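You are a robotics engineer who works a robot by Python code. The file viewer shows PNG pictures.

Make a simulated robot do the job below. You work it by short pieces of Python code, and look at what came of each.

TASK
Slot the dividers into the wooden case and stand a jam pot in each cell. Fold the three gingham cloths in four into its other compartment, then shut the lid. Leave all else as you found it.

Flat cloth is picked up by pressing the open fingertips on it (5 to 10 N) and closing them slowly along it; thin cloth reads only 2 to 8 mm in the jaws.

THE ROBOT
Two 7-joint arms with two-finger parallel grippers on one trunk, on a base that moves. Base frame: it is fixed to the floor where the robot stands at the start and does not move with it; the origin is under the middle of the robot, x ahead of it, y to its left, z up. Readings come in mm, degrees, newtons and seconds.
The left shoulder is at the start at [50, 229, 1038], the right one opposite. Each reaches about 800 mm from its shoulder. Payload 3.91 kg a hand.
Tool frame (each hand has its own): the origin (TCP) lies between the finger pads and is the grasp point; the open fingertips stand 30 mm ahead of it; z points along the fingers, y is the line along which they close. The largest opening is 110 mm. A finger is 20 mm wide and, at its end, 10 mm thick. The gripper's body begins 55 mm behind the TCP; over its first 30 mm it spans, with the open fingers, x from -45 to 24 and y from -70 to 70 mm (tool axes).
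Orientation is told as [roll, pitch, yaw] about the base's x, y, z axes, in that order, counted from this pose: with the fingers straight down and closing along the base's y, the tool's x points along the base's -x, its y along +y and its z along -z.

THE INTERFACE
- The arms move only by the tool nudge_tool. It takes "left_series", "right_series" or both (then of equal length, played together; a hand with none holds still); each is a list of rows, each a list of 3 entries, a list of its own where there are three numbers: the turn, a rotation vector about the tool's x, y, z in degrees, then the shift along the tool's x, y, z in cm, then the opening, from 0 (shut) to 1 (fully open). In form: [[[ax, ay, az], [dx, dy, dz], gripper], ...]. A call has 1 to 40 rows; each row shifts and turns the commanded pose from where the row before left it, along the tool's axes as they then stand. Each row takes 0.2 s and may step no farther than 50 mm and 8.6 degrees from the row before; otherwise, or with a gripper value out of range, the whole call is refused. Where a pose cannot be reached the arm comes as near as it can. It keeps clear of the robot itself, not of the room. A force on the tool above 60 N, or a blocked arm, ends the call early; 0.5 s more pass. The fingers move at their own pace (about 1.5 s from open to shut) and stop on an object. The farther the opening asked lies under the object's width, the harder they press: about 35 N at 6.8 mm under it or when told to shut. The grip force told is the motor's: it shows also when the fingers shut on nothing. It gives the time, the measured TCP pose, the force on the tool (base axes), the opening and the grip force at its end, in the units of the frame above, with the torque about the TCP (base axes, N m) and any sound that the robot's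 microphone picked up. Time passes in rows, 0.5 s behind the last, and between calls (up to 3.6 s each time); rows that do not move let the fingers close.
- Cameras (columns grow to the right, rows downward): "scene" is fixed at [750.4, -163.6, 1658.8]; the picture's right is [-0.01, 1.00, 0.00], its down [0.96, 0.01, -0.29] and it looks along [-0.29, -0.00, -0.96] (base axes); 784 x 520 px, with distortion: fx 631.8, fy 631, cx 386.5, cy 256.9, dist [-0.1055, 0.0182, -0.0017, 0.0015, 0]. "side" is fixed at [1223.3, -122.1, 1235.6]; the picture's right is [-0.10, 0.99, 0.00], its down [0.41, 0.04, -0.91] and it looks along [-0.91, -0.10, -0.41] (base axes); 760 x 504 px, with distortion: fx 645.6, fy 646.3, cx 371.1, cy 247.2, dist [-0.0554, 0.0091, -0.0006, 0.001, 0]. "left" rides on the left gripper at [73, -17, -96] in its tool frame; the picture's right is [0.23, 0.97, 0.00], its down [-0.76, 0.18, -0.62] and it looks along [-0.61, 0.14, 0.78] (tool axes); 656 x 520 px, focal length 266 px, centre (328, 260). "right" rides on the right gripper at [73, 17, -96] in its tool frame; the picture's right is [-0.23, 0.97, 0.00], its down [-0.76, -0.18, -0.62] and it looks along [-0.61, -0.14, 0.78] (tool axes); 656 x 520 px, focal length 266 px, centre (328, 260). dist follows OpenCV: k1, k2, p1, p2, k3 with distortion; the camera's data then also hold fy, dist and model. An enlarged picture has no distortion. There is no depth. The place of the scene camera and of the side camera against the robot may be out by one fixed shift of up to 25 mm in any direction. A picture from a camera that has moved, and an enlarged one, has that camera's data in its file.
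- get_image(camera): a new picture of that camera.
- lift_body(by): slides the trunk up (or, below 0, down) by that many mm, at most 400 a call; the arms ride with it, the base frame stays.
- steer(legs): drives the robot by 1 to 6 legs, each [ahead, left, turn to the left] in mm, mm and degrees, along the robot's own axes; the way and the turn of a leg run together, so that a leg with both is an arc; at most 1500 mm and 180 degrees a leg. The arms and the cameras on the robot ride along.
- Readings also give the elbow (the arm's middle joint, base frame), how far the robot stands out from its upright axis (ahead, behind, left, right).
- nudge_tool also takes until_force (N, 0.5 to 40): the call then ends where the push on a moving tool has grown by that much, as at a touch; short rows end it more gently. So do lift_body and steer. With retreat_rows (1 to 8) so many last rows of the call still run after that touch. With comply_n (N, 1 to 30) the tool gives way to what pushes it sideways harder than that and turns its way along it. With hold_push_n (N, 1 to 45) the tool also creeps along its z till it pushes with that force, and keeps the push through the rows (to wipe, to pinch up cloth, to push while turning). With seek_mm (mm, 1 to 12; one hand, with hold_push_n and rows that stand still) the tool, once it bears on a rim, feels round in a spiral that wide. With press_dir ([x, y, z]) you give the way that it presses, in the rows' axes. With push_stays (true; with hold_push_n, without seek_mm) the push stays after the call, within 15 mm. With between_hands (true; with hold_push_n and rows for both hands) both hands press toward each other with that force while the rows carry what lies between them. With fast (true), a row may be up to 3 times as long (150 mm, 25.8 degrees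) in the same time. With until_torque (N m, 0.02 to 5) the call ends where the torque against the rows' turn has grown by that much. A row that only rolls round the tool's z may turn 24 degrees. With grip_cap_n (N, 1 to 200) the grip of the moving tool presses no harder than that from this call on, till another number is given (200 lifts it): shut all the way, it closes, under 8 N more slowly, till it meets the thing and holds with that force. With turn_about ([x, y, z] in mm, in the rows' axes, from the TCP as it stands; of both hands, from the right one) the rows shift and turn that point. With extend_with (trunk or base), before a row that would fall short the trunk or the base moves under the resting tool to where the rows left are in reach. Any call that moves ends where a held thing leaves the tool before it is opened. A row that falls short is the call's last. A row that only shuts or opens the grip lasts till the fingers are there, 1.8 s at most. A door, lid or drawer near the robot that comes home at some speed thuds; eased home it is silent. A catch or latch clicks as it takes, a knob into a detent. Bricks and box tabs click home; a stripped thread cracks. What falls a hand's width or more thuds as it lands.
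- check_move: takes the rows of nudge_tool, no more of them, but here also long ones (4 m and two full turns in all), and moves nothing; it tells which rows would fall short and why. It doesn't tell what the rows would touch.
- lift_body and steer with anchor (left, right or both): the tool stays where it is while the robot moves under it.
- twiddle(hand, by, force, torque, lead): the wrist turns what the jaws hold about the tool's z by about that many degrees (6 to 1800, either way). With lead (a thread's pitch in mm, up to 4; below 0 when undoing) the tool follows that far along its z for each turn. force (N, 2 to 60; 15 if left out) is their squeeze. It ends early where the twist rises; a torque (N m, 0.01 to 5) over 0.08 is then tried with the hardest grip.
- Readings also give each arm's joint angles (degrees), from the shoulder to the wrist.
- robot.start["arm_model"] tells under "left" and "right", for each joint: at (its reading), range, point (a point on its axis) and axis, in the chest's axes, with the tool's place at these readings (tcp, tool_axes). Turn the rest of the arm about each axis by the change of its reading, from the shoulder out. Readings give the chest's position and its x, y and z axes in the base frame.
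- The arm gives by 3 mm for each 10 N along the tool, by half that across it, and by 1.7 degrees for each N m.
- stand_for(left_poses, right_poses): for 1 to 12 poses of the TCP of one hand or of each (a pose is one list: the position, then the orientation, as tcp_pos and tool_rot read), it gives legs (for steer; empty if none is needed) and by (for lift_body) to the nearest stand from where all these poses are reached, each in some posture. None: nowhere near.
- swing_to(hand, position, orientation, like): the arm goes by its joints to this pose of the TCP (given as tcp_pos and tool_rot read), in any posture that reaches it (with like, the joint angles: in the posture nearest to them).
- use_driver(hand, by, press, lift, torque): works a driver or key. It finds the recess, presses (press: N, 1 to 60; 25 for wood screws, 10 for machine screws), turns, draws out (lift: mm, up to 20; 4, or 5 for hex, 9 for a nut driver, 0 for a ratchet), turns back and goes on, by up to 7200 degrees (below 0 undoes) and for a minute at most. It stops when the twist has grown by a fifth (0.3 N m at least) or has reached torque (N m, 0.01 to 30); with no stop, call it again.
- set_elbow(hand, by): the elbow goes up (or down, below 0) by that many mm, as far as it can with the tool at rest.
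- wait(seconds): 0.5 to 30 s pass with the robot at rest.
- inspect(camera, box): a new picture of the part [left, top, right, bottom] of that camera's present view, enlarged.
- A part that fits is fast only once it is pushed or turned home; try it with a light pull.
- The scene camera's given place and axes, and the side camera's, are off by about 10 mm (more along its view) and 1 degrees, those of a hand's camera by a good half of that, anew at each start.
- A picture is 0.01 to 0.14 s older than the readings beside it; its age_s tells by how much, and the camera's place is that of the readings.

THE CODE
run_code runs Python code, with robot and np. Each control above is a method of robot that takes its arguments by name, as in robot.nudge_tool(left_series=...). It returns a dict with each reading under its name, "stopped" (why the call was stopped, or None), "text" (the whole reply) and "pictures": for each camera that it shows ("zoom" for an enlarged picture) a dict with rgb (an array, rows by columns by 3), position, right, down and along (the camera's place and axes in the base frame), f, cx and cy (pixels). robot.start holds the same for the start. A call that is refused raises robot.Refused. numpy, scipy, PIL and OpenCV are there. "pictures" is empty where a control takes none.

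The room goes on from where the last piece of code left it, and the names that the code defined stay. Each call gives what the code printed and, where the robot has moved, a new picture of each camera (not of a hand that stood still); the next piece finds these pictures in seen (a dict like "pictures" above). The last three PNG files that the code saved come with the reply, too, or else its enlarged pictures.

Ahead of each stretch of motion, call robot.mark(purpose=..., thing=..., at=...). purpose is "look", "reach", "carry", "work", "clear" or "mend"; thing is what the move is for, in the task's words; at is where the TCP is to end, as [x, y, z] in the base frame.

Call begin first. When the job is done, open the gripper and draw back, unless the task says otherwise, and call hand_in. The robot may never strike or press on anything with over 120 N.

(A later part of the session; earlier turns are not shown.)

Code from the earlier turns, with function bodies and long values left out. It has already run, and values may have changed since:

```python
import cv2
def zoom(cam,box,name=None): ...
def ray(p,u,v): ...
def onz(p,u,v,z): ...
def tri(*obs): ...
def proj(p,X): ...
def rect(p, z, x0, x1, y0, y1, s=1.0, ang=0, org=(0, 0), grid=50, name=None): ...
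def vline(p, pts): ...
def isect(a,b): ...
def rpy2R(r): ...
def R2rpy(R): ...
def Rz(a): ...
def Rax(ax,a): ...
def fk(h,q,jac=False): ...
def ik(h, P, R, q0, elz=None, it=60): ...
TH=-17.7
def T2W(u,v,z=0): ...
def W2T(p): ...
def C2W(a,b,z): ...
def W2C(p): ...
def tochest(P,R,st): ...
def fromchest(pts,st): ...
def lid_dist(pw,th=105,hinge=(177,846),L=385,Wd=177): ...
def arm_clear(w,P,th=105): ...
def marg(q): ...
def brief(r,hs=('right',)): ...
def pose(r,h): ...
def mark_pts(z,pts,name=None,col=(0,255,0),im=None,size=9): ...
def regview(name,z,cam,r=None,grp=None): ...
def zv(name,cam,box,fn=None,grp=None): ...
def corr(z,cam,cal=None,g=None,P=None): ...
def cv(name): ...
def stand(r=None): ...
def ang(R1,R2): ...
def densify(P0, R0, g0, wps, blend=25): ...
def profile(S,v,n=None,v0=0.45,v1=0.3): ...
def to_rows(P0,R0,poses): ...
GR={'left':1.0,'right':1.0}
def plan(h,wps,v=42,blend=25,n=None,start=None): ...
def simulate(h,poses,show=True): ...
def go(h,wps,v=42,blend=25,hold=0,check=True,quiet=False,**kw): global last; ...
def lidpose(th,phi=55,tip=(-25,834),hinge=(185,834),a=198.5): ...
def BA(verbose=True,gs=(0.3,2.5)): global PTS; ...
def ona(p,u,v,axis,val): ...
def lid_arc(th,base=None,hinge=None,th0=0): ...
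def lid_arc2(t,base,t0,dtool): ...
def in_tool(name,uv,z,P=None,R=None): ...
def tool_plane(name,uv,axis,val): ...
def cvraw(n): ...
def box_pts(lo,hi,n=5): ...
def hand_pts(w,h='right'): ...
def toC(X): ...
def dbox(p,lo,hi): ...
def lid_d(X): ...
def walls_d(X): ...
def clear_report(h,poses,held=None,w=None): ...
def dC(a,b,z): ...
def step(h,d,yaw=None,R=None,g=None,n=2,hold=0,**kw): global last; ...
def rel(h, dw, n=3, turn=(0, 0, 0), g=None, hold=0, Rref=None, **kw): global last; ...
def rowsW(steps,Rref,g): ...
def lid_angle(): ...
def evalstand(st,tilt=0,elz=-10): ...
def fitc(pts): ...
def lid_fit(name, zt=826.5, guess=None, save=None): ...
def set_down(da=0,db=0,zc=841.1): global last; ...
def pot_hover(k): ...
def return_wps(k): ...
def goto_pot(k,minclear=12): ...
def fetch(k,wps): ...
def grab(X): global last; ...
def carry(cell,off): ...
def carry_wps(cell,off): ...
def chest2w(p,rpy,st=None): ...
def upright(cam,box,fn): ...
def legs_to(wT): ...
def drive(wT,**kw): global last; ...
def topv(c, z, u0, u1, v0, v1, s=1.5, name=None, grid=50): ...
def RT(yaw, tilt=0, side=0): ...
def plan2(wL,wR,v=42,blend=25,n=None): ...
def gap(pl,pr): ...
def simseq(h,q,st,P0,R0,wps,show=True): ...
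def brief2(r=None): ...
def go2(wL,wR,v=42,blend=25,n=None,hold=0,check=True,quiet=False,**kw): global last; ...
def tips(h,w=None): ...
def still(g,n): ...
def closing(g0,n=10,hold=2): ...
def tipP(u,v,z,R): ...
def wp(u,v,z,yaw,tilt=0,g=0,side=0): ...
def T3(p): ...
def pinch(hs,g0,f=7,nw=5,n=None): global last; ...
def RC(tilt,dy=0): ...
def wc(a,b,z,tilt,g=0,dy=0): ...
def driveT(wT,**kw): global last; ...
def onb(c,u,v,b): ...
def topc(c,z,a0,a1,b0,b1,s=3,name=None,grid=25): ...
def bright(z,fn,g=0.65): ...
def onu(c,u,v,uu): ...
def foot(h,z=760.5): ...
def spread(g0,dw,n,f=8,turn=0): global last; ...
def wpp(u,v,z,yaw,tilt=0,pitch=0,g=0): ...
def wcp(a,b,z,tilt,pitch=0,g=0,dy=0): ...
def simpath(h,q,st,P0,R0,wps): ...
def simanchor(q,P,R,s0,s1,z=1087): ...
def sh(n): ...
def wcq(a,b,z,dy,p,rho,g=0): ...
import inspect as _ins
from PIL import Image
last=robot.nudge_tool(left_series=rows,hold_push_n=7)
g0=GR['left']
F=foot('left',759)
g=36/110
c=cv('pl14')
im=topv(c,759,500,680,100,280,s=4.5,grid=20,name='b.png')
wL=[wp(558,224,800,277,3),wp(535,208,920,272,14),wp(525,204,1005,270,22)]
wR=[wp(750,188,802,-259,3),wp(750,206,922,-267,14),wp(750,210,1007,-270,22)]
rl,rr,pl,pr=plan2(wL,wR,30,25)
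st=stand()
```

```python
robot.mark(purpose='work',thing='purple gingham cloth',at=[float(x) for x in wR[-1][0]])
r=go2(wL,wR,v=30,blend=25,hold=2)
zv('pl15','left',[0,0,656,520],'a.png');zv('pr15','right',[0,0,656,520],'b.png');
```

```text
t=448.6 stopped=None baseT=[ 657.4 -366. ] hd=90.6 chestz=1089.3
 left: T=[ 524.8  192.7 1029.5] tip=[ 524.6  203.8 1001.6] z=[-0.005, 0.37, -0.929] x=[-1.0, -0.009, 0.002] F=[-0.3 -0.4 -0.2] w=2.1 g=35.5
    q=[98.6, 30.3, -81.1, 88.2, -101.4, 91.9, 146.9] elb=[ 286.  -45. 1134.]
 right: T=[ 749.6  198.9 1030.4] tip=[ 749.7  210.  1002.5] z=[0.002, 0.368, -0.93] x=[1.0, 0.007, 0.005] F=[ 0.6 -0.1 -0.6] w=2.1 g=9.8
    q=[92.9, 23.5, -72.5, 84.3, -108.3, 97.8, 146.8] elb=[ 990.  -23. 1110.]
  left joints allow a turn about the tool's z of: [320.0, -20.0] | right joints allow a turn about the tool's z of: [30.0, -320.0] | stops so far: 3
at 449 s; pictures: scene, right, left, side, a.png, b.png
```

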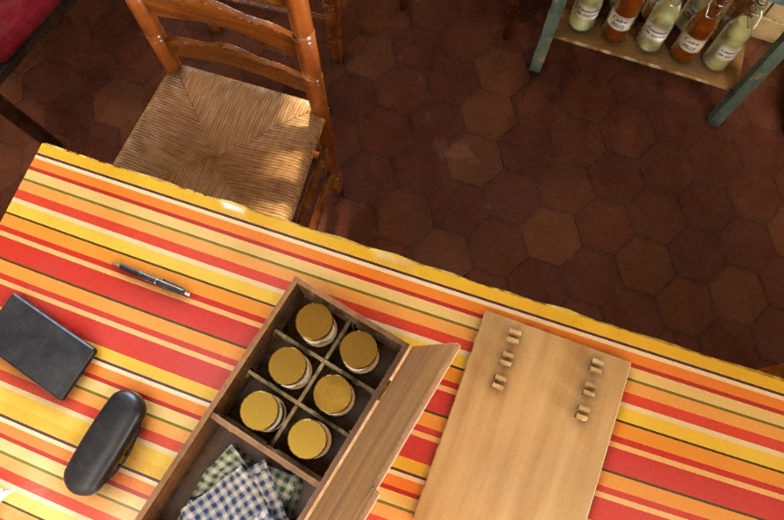

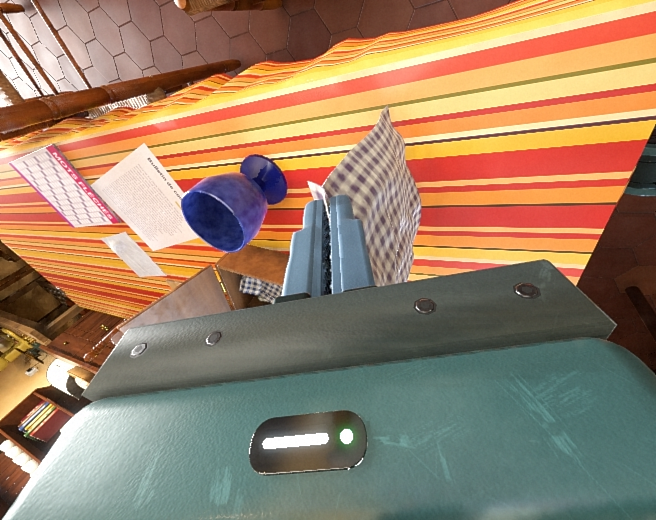

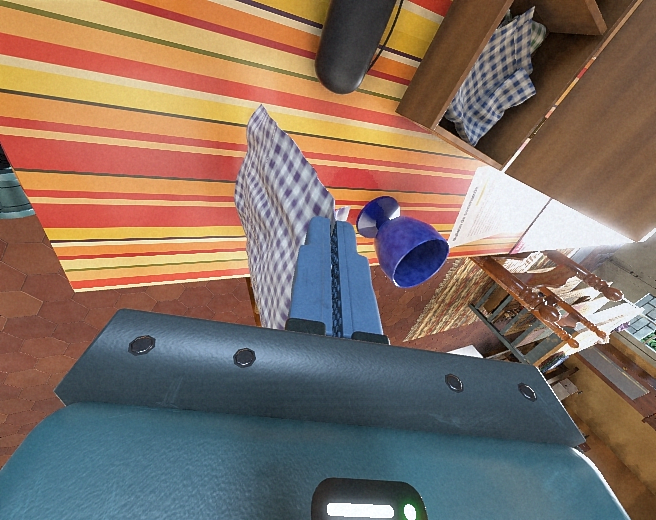

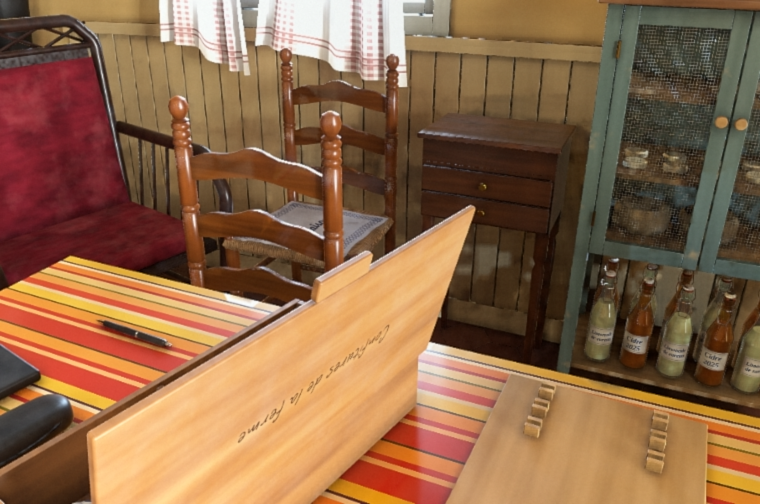

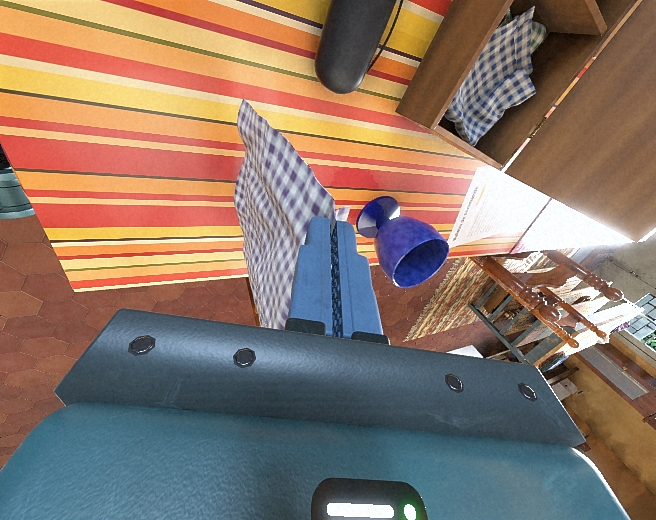

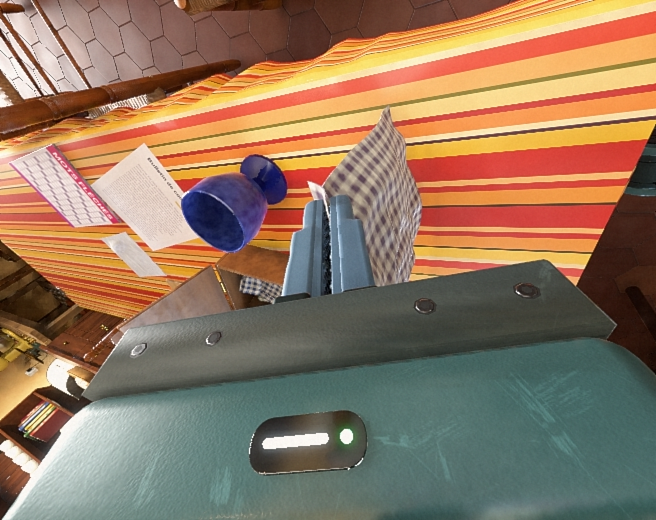

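```python
zv('pl16','left',[170,70,400,340],'a.png');zv('pr16','right',[260,70,490,310],'b.png');
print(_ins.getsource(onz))
for n,px in (('pl15',[(243,100),(236,190),(246,260)]),('pr15',[(387,107),(421,210),(412,270)])):
    c=cv(n)
    for p in px:
        print(n,p,[np.r_[W2T(onz(c,p,z)),z].round(0).tolist() for z in (780,795,810)])
```

```text
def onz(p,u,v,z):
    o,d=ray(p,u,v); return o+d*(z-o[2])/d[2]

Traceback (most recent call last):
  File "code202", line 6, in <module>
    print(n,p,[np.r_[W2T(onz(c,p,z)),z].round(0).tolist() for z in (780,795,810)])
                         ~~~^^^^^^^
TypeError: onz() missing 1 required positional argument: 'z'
at 451 s; pictures: a.png, b.png
```

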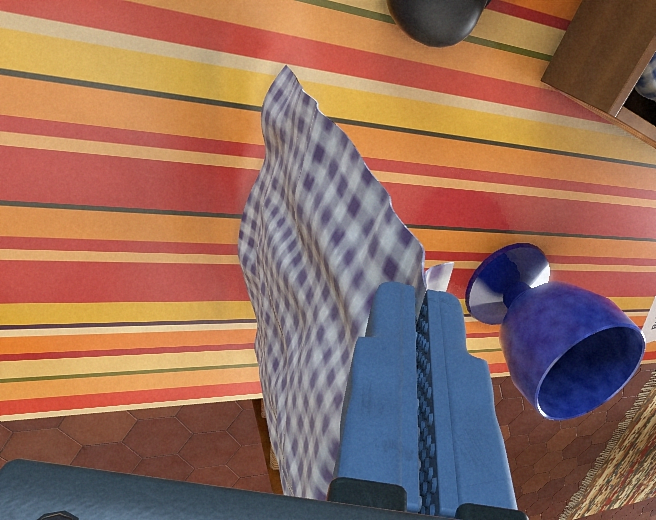

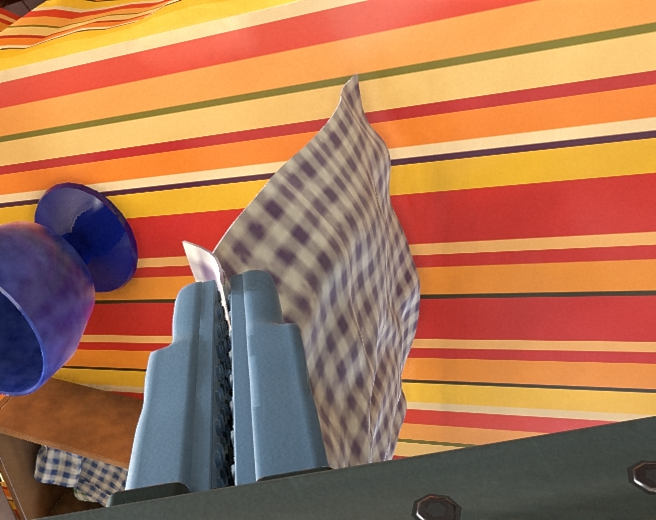

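```python
for n,px in (('pl16',[(286,66),(262,120),(239,250),(258,360),(282,490)]),('pr16',[(356,76),(388,150),(419,300),(404,410),(392,458)])):
    c=cv(n)
    for p in px:
        print(n,p,[np.r_[W2T(onz(c,*p,z)),z].round(0).tolist() for z in (780,795,810)])
```

```text
pl16 (286, 66) [[505.0, 209.0, 780.0], [502.0, 205.0, 795.0], [500.0, 202.0, 810.0]]
pl16 (262, 120) [[536.0, 197.0, 780.0], [532.0, 195.0, 795.0], [528.0, 192.0, 810.0]]
pl16 (239, 250) [[621.0, 187.0, 780.0], [613.0, 185.0, 795.0], [605.0, 183.0, 810.0]]
pl16 (258, 360) [[718.0, 205.0, 780.0], [706.0, 202.0, 795.0], [693.0, 199.0, 810.0]]
pl16 (282, 490) [[893.0, 238.0, 780.0], [873.0, 234.0, 795.0], [853.0, 229.0, 810.0]]
pr16 (356, 76) [[759.0, 222.0, 780.0], [762.0, 218.0, 795.0], [764.0, 215.0, 810.0]]
pr16 (388, 150) [[720.0, 207.0, 780.0], [725.0, 205.0, 795.0], [729.0, 202.0, 810.0]]
pr16 (419, 300) [[627.0, 192.0, 780.0], [636.0, 190.0, 795.0], [644.0, 188.0, 810.0]]
pr16 (404, 410) [[535.0, 204.0, 780.0], [548.0, 202.0, 795.0], [560.0, 199.0, 810.0]]
pr16 (392, 458) [[484.0, 215.0, 780.0], [499.0, 212.0, 795.0], [514.0, 209.0, 810.0]]
at 451 s; pictures: none, as the robot has not moved
```

```python
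def both(v,z,tilt,uL=525,uR=750,g=0):
    return wp(uL,v-6,z-1.5,270,tilt,g),wp(uR,v,z,-270,tilt,g)
W=[both(*a) for a in ((202,972,21),(152,938,20),(110,894,16),(72,848,10))]
wL=[w[0] for w in W];wR=[w[1] for w in W]
for h,w in (('left',wL),('right',wR)):
    P0,R0=pose(last,h);q,e,Q=simpath(h,np.array(last[h+'_joint angles']),stand(),P0,R0,w);print(h,q.round(),round(e,2),Q.min(0).round(),Q.max(0).round())
robot.mark(purpose='work',thing='purple gingham cloth',at=[float(x) for x in wR[-1][0]])
r=go2(wL,wR,v=16,blend=15,hold=1)
zv('pl17','left',[0,0,656,520]);zv('pr17','right',[0,0,656,520])
a=topv(cv('pl17'),760,470,810,0,280,s=2.2,name='a.png');b=topv(cv('pr17'),760,470,810,0,280,s=2.2,name='b.png')
```

```text
left [  84.   40.  -88.  115. -105.   87.  165.] 0.0 [  84.   31.  -88.   91. -105.   87.  148.] [  96.   40.  -82.  115. -103.   90.  165.]
right [  76.   33.  -78.  112. -109.   95.  166.] 0.0 [  76.   25.  -78.   88. -110.   95.  149.] [  90.   33.  -74.  112. -109.   97.  166.]
t=454.4 stopped=None baseT=[ 657.4 -366. ] hd=90.6 chestz=1088.2
 left: T=[524.8  60.9 874.4] tip=[524.9  66.4 844.9] z=[0.004, 0.182, -0.983] x=[-1.0, 0.003, -0.003] F=[-0.3  0.  -0.2] w=2.1 g=34.9
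    q=[84.7, 40.5, -89.1, 115.7, -104.8, 86.5, 164.9] elb=[ 239.  -72. 1066.]
 right: T=[749.   67.3 876.9] tip=[748.8  72.6 847.4] z=[-0.005, 0.177, -0.984] x=[1.0, -0.002, -0.005] F=[ 0.7 -0.1 -0.2] w=2.1 g=10.0
    q=[76.2, 33.0, -78.7, 111.8, -109.3, 95.1, 166.4] elb=[1036.  -50. 1027.]
  left joints allow a turn about the tool's z of: [340.0, -10.0] | right joints allow a turn about the tool's z of: [10.0, -340.0] | stops so far: 3
at 454 s; pictures: scene, right, left, side, a.png, b.png
```

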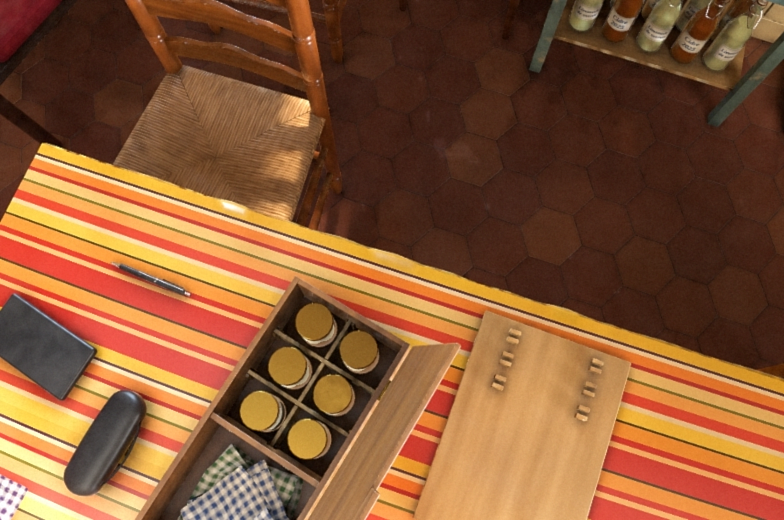

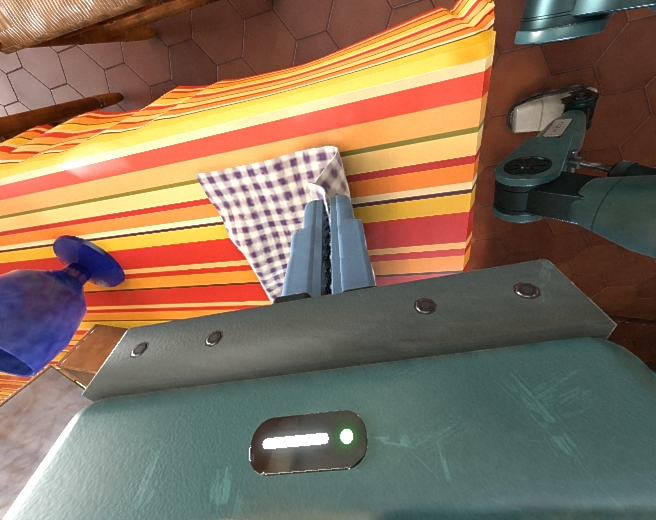

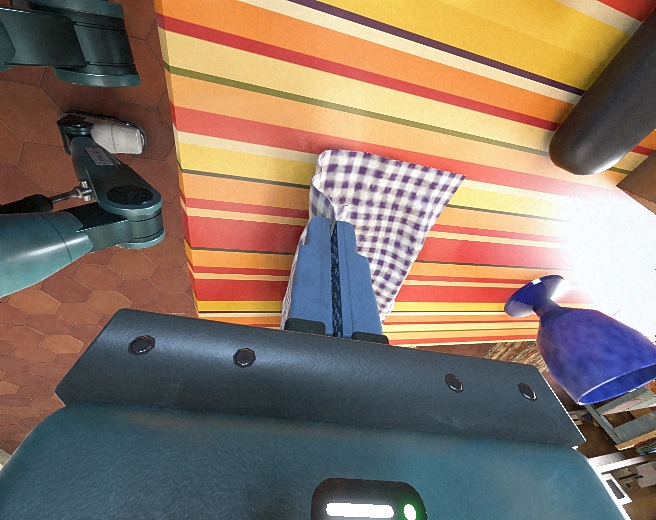

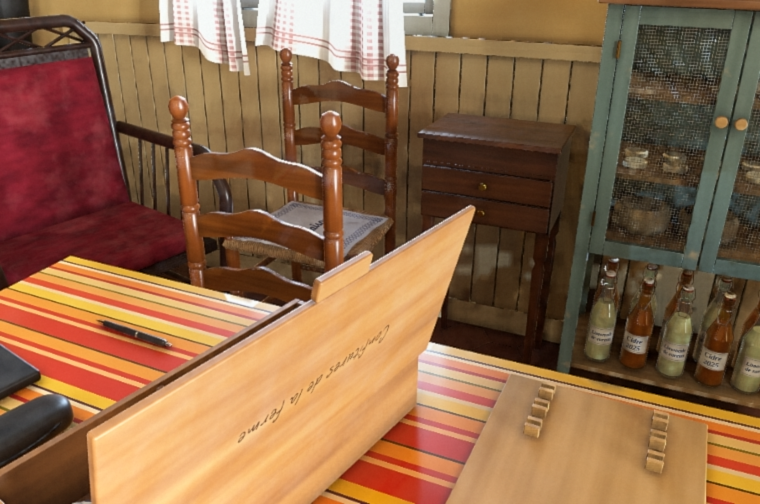

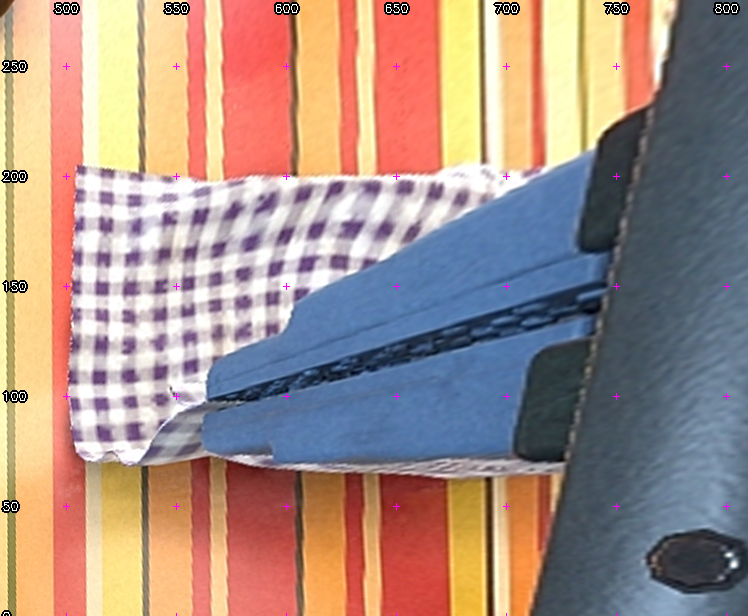

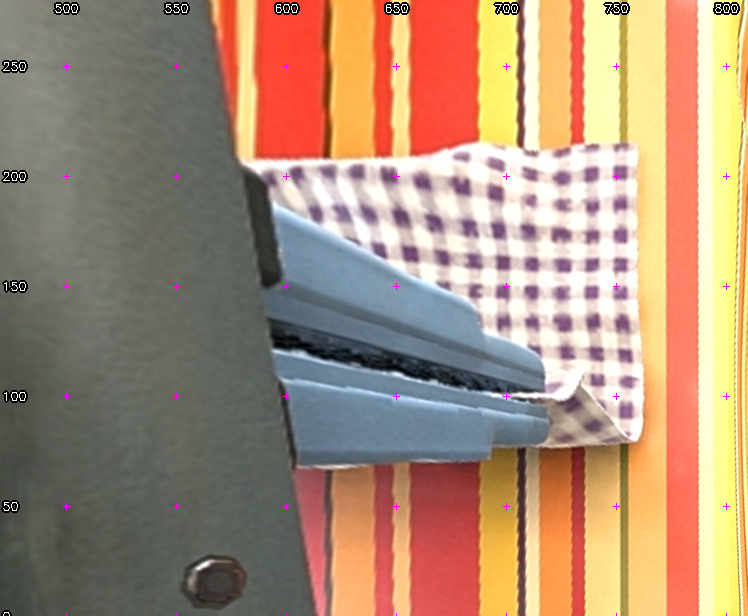

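```python
wL=[wp(523,98,832,270,6),wp(521,128,812,270,3),wp(520,147,787,270,0),wp(520,156,766,270,0)]
wR=[wp(748,107,834,-270,6),wp(747,139,814,-270,3),wp(746,159,789,-270,0),wp(746,168,768,-270,0)]
for h,w in (('left',wL),('right',wR)):
    P0,R0=pose(last,h);q,e,Q=simpath(h,np.array(last[h+'_joint angles']),stand(),P0,R0,w);print(h,q.round(),round(e,2),Q.min(0).round(),Q.max(0).round())
robot.mark(purpose='work',thing='purple gingham cloth',at=[float(x) for x in wR[-1][0]])
r=go2(wL,wR,v=13,blend=12,hold=1)
zv('pl18','left',[0,0,656,520]);zv('pr18','right',[0,0,656,520])
a=topv(cv('pl18'),761,470,690,40,260,s=3.4,name='a.png',grid=20);b=topv(cv('pr18'),761,590,810,40,260,s=3.4,name='b.png',grid=20)
```

```text
left [ 79.  28. -91.  79. -99.  82. 142.] 0.01 [  79.   28.  -91.   79. -103.   82.  142.] [ 84.  39. -89. 110. -98.  86. 161.]
right [  73.   21.  -81.   74. -106.   88.  143.] 0.02 [  73.   21.  -81.   74. -108.   88.  143.] [  76.   32.  -79.  106. -105.   94.  163.]
t=457.4 stopped=None baseT=[ 657.4 -366. ] hd=90.6 chestz=1088.3
 left: T=[519.9 155.6 795.1] tip=[519.8 155.6 765.1] z=[-0.002, -0.002, -1.0] x=[-1.0, 0.002, 0.002] F=[-0.3 -0.5 -0.2] w=1.8 g=35.2
    q=[77.9, 27.9, -90.3, 79.6, -99.5, 82.4, 141.9] elb=[ 298.  -42. 1029.]
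 right: T=[746.4 168.9 800.2] tip=[746.3 169.1 770.2] z=[-0.002, 0.005, -1.0] x=[1.0, -0.002, -0.002] F=[-0.3  0.1  3.5] w=2.1 g=9.4
    q=[72.8, 20.4, -80.6, 73.7, -106.6, 88.3, 142.6] elb=[ 973.  -29. 1003.]
  left joints allow a turn about the tool's z of: [310.0, -30.0] | right joints allow a turn about the tool's z of: [30.0, -310.0] | stops so far: 3
at 457 s; pictures: scene, right, left, side, a.png, b.png
```

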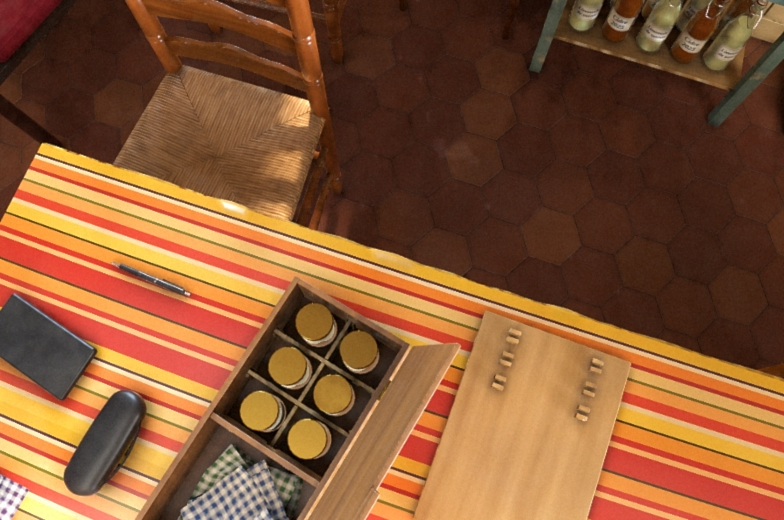

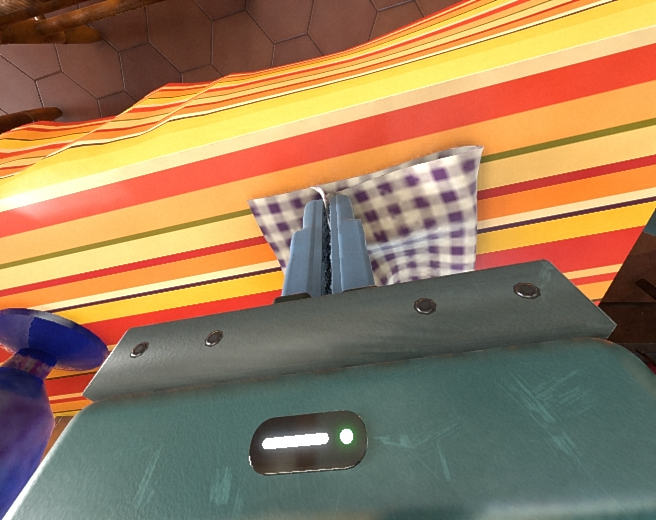

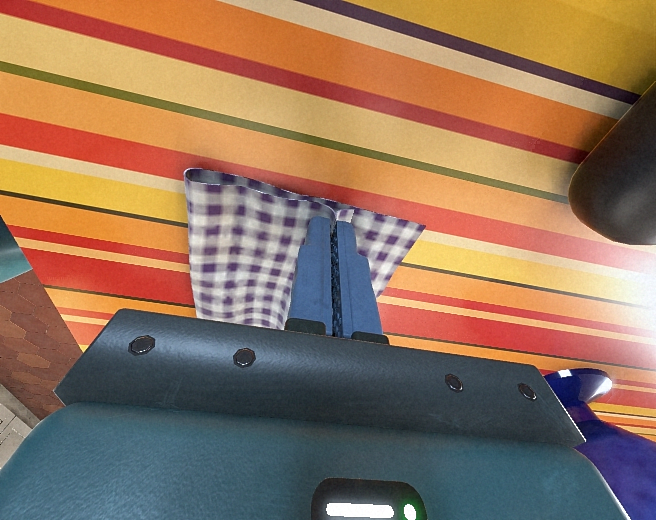

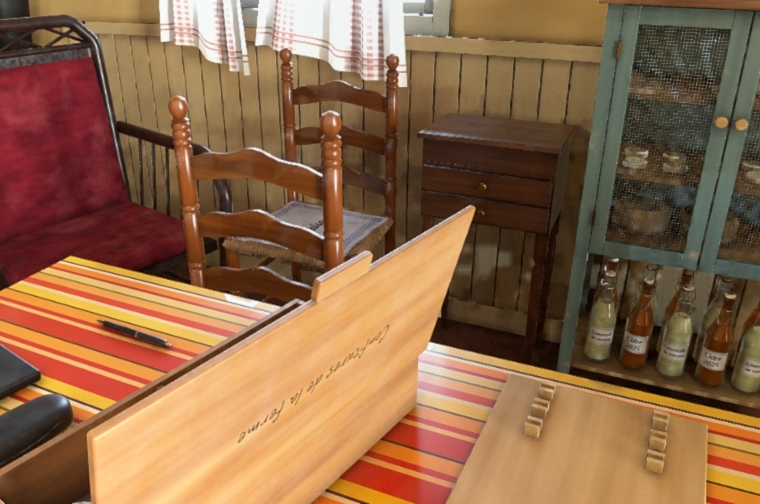

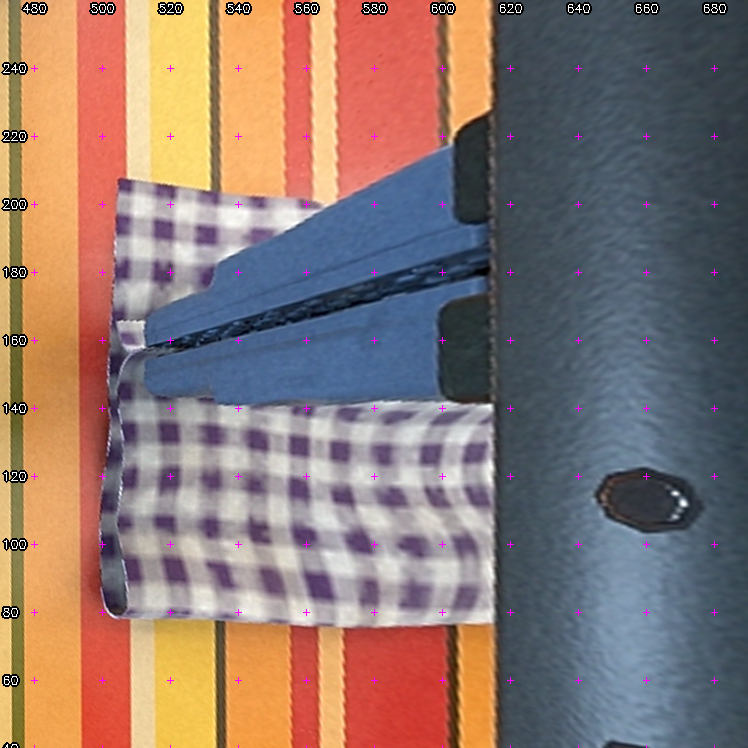

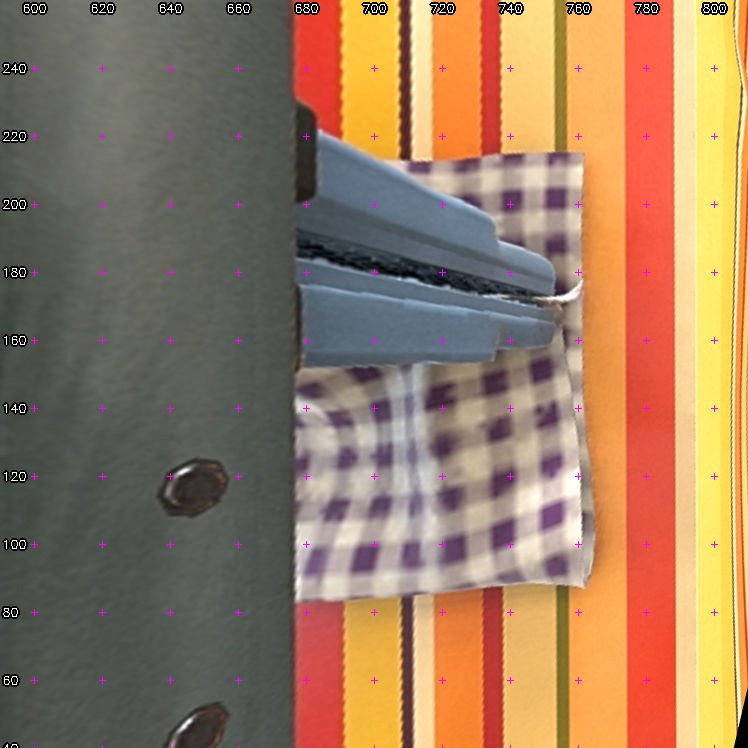

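```python
zv('pr19','right',[270,150,400,255],'a.png');zv('pl19','left',[280,170,400,266],'b.png');print(last['right_moment'],last['right_force'])
```

```text
[0.07, 0.05, 0.0] [-0.3, 0.2, 3.5]
at 457 s; pictures: a.png, b.png
```

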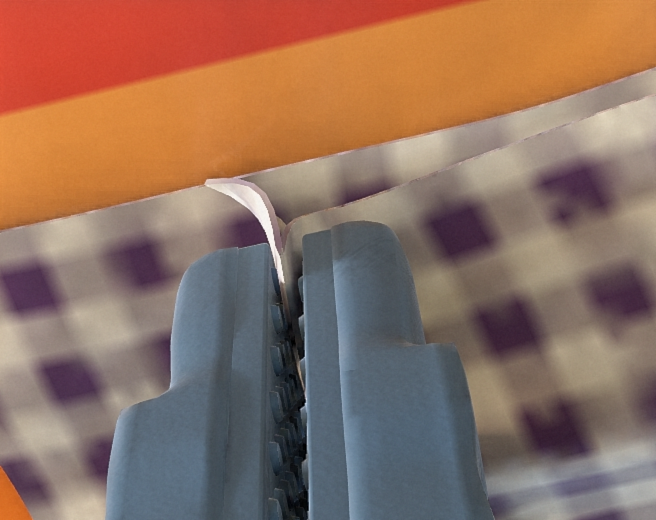

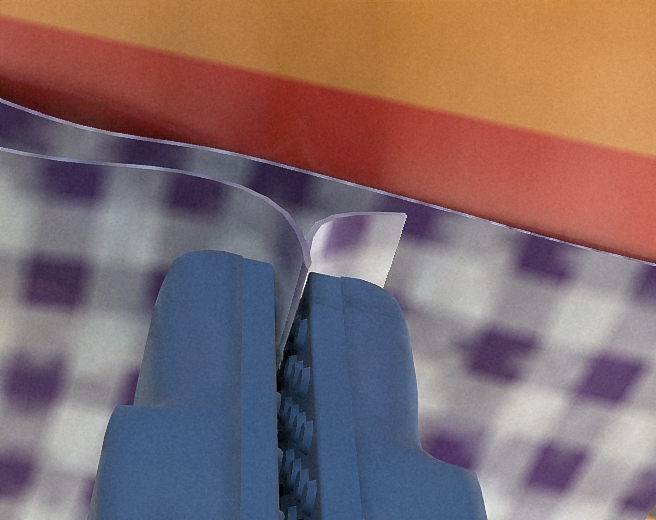

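```python
r=go2([wp(520,158,760.5,270,0)],[wp(748,166.5,762.5,-270,0)],v=4,blend=2,hold=1)
spread(0.02,36,9,f=5)
zv('pl20','left',[0,0,656,520]);zv('pr20','right',[0,0,656,520])
a=topv(cv('pl20'),761,470,690,40,260,s=3.4,name='a.png',grid=20);b=topv(cv('pr20'),761,590,810,40,260,s=3.4,name='b.png',grid=20)
```

```text
t=458.6 stopped=None baseT=[ 657.4 -366. ] hd=90.6 chestz=1088.2
 left: T=[519.5 158.  790.9] tip=[519.5 158.  760.9] z=[-0.0, -0.002, -1.0] x=[-1.0, 0.002, 0.0] F=[ 1.  -0.2  0. ] w=1.8 g=35.3
    q=[77.5, 27.5, -90.4, 78.6, -99.6, 81.9, 141.3] elb=[ 300.  -42. 1027.]
 right: T=[748.1 165.8 791.5] tip=[748.1 165.7 761.5] z=[0.0, -0.003, -1.0] x=[1.0, -0.0, -0.0] F=[-1.1  0.1  1.7] w=2.1 g=10.1
    q=[72.0, 20.6, -80.9, 73.7, -106.7, 87.8, 142.5] elb=[974. -32. 999.]
  left joints allow a turn about the tool's z of: [310.0, -30.0] | right joints allow a turn about the tool's z of: [30.0, -310.0] | stops so far: 3
t=460.9 stopped=None baseT=[ 657.4 -366. ] hd=90.6 chestz=1087.9
 left: T=[519.8 176.1 788.9] tip=[519.9 176.  758.9] z=[0.003, -0.002, -1.0] x=[-1.0, 0.003, -0.003] F=[-0.7 -1.6  5.4] w=38.1 g=0.3
    q=[77.5, 25.0, -89.9, 72.5, -99.1, 81.6, 137.6] elb=[ 313.  -37. 1025.]
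 right: T=[748.9 183.  791.1] tip=[749.2 182.6 761.1] z=[0.01, -0.01, -1.0] x=[1.0, -0.002, 0.01] F=[ 1.3 -1.4  4.2] w=38.1 g=0.8
    q=[72.8, 17.8, -80.9, 67.0, -106.4, 87.8, 138.9] elb=[ 959.  -25. 1002.]
  left joints allow a turn about the tool's z of: [310.0, -30.0] | right joints allow a turn about the tool's z of: [30.0, -310.0] | stops so far: 3
{'left': array([-0.17,  0.04,  0.  ]), 'right': array([-0.145,  0.059,  0.01 ])}
at 461 s; pictures: scene, right, left, side, a.png, b.png
```

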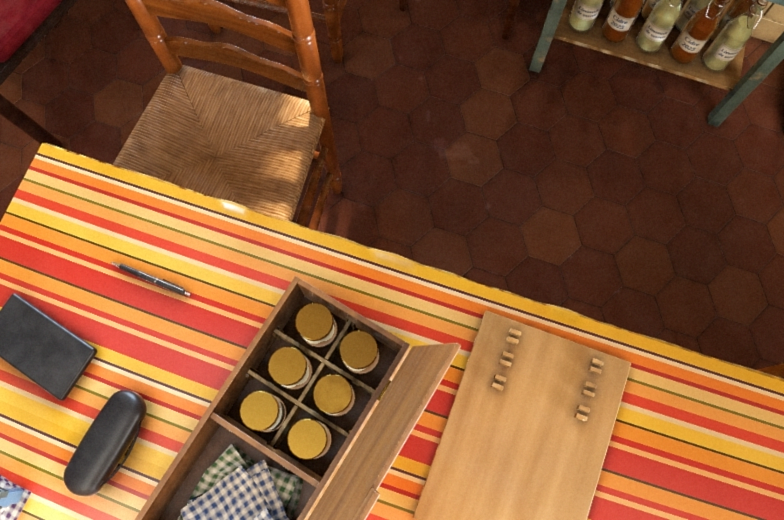

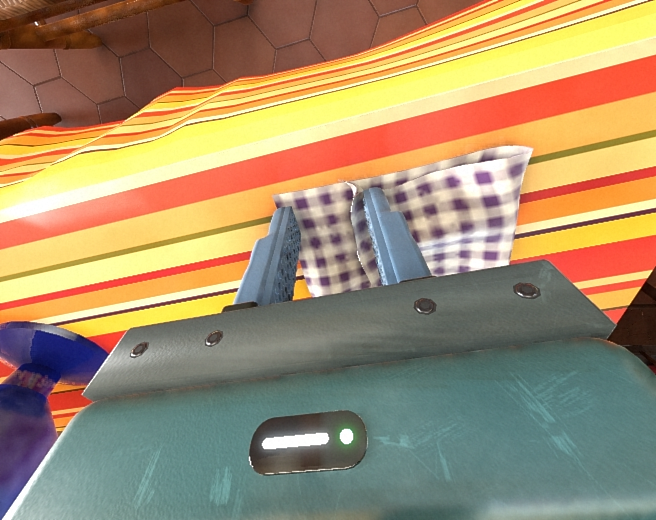

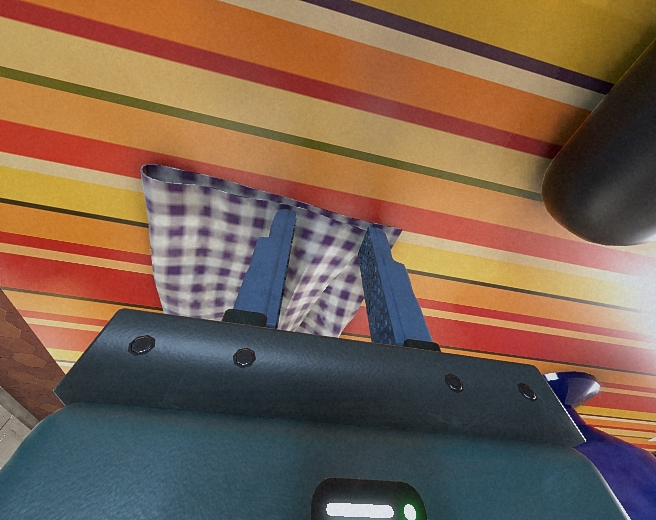

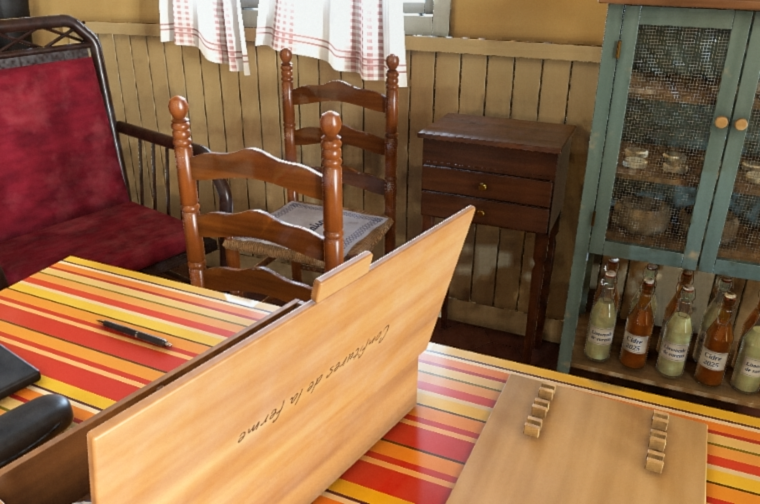

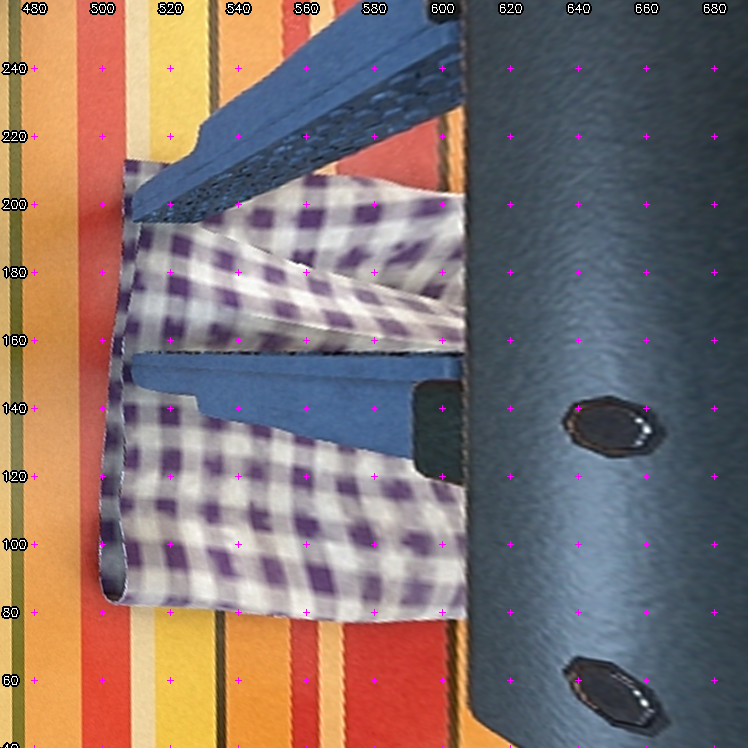

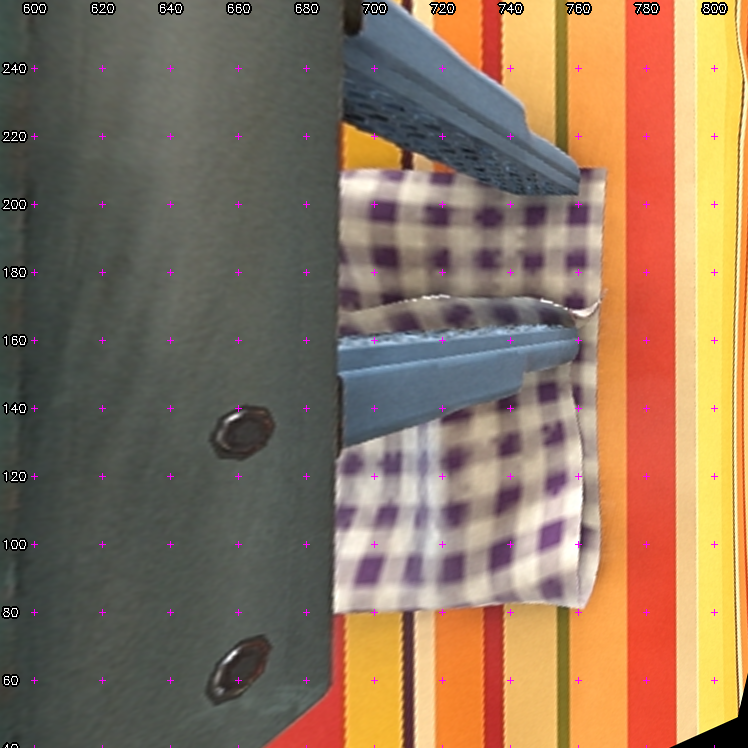

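```python
zv('pr21','right',[290,160,450,290],'a.png');zv('pl21','left',[250,180,430,330],'b.png');
```

```text
at 461 s; pictures: a.png, b.png
```

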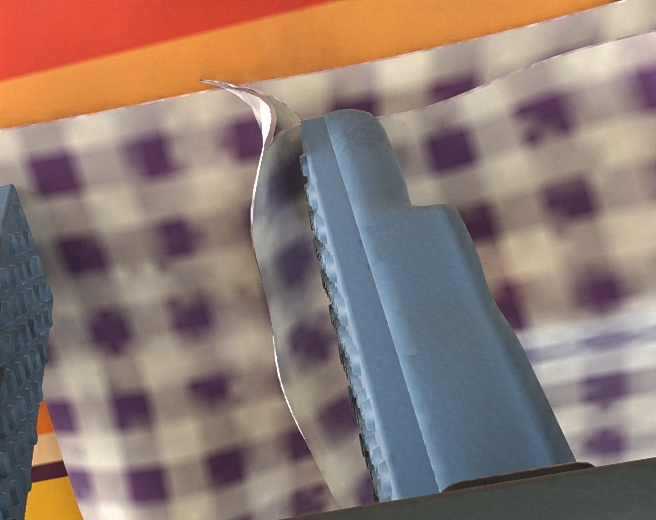

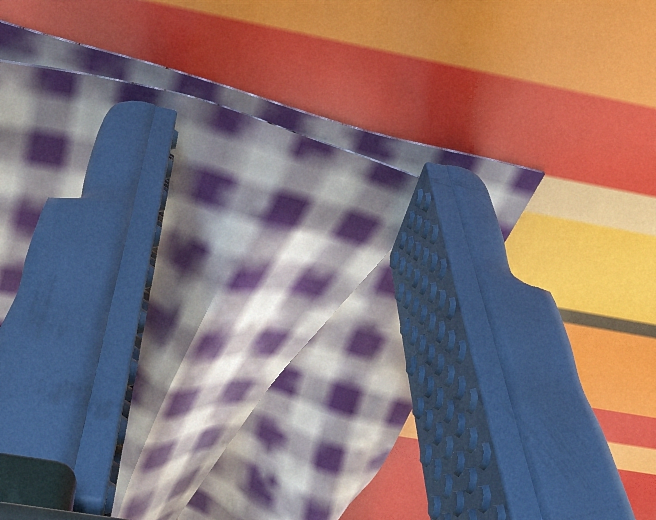

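```python
c=cv('pr21')
def onu(c,px,u):
    o,d=ray(c,*px);ot=np.r_[W2T(o),o[2]];dt=Rz(-TH)@d;return ot+dt*(u-ot[0])/dt[0]
def onv(c,px,v):
    o,d=ray(c,*px);ot=np.r_[W2T(o),o[2]];dt=Rz(-TH)@d;return ot+dt*(v-ot[1])/dt[1]
print('cam',W2T(c['position']),c['position'][2])
for px in [(380,116),(300,122),(265,148),(268,110),(245,92),(200,80)]:
    print(px,[onu(c,px,u).round(1).tolist() for u in (758,761,764)])
for px in [(251,220),(272,340),(290,410),(335,505)]:
    print(px,[np.r_[W2T(onz(c,*px,z)),z].round(1).tolist() for z in (762,770,778)])
# fingertip check
print(np.c_[[W2T(p) for p in tips('right')],tips('right')[:,2]].round(1))
```

```text
cam [818.24  170.753] 893.2224823379878
(380, 116) [[758.0, 153.3, 761.5], [761.0, 154.1, 768.1], [764.0, 155.0, 774.6]]
(300, 122) [[758.0, 163.3, 757.9], [761.0, 163.7, 764.6], [764.0, 164.1, 771.4]]
(265, 148) [[758.0, 168.6, 763.4], [761.0, 168.7, 769.9], [764.0, 168.8, 776.3]]
(268, 110) [[758.0, 167.1, 751.6], [761.0, 167.2, 758.7], [764.0, 167.4, 765.7]]
(245, 92) [[758.0, 169.7, 743.5], [761.0, 169.7, 750.9], [764.0, 169.8, 758.4]]
(200, 80) [[758.0, 175.9, 734.9], [761.0, 175.7, 742.8], [764.0, 175.4, 750.7]]
(251, 220) [[747.3, 172.2, 762.0], [751.7, 172.1, 770.0], [756.0, 172.1, 778.0]]
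(272, 340) [[726.9, 172.7, 762.0], [732.5, 172.6, 770.0], [738.0, 172.5, 778.0]]
(290, 410) [[713.1, 172.1, 762.0], [719.5, 172.0, 770.0], [725.9, 172.0, 778.0]]
(335, 505) [[691.1, 167.9, 762.0], [698.9, 168.0, 770.0], [706.6, 168.2, 778.0]]
[[740.3 201.7 760.8]
 [740.3 211.7 760.7]
 [758.3 201.7 761. ]
 [758.3 211.7 760.9]
 [740.2 163.6 761.2]
 [740.2 153.6 761.3]
 [758.2 163.6 761.4]
 [758.2 153.6 761.5]]
at 461 s; pictures: none, as the robot has not moved
```

```python
g=GR['right'];print(g*110)
robot.mark(purpose='mend',thing='purple gingham cloth',at=[float(x) for x in T2W(752,141,792)])
r=go('right',[wp(750,181,773,-270,0,g),wp(752,156,773,-270,0,g),wp(752,145,770,-270,0,g),wp(752,141.5,765.5,-270,0,g)],v=7,blend=4,hold=1,quiet=True)
brief2()
zv('pr22','right',[220,140,400,285],'a.png');
im=topv(cv('pr22'),762,680,800,100,230,s=6,grid=20)
for p in foot('right',762):
    t=W2T(p);cv2.circle(im,(int((t[0]-680)*6),int((230-t[1])*6)),3,(255,0,0),-1)
Image.fromarray(im).save('b.png')
```

```text
38.2
t=463.5 stopped=None baseT=[ 657.4 -366. ] hd=90.6 chestz=1087.9
 left: T=[519.9 176.4 788.9] tip=[519.9 176.4 758.9] z=[0.002, -0.002, -1.0] x=[-1.0, 0.003, -0.002] F=[-0.5 -1.6  5.4] w=38.1 g=0.1
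    q=[77.5, 25.0, -90.0, 72.5, -99.1, 81.6, 137.6] elb=[ 313.  -37. 1025.]
 right: T=[751.6 141.9 793. ] tip=[751.5 142.1 763. ] z=[-0.003, 0.007, -1.0] x=[1.0, -0.002, -0.003] F=[ 0.7  0.1 -0.6] w=37.8 g=0.0
    q=[71.0, 24.3, -80.9, 82.0, -107.4, 88.2, 147.0] elb=[993. -39. 996.]
  right joints allow a turn about the tool's z of: [40.0, -320.0] | stops so far: 3
at 464 s; pictures: scene, right, side, a.png, b.png
```

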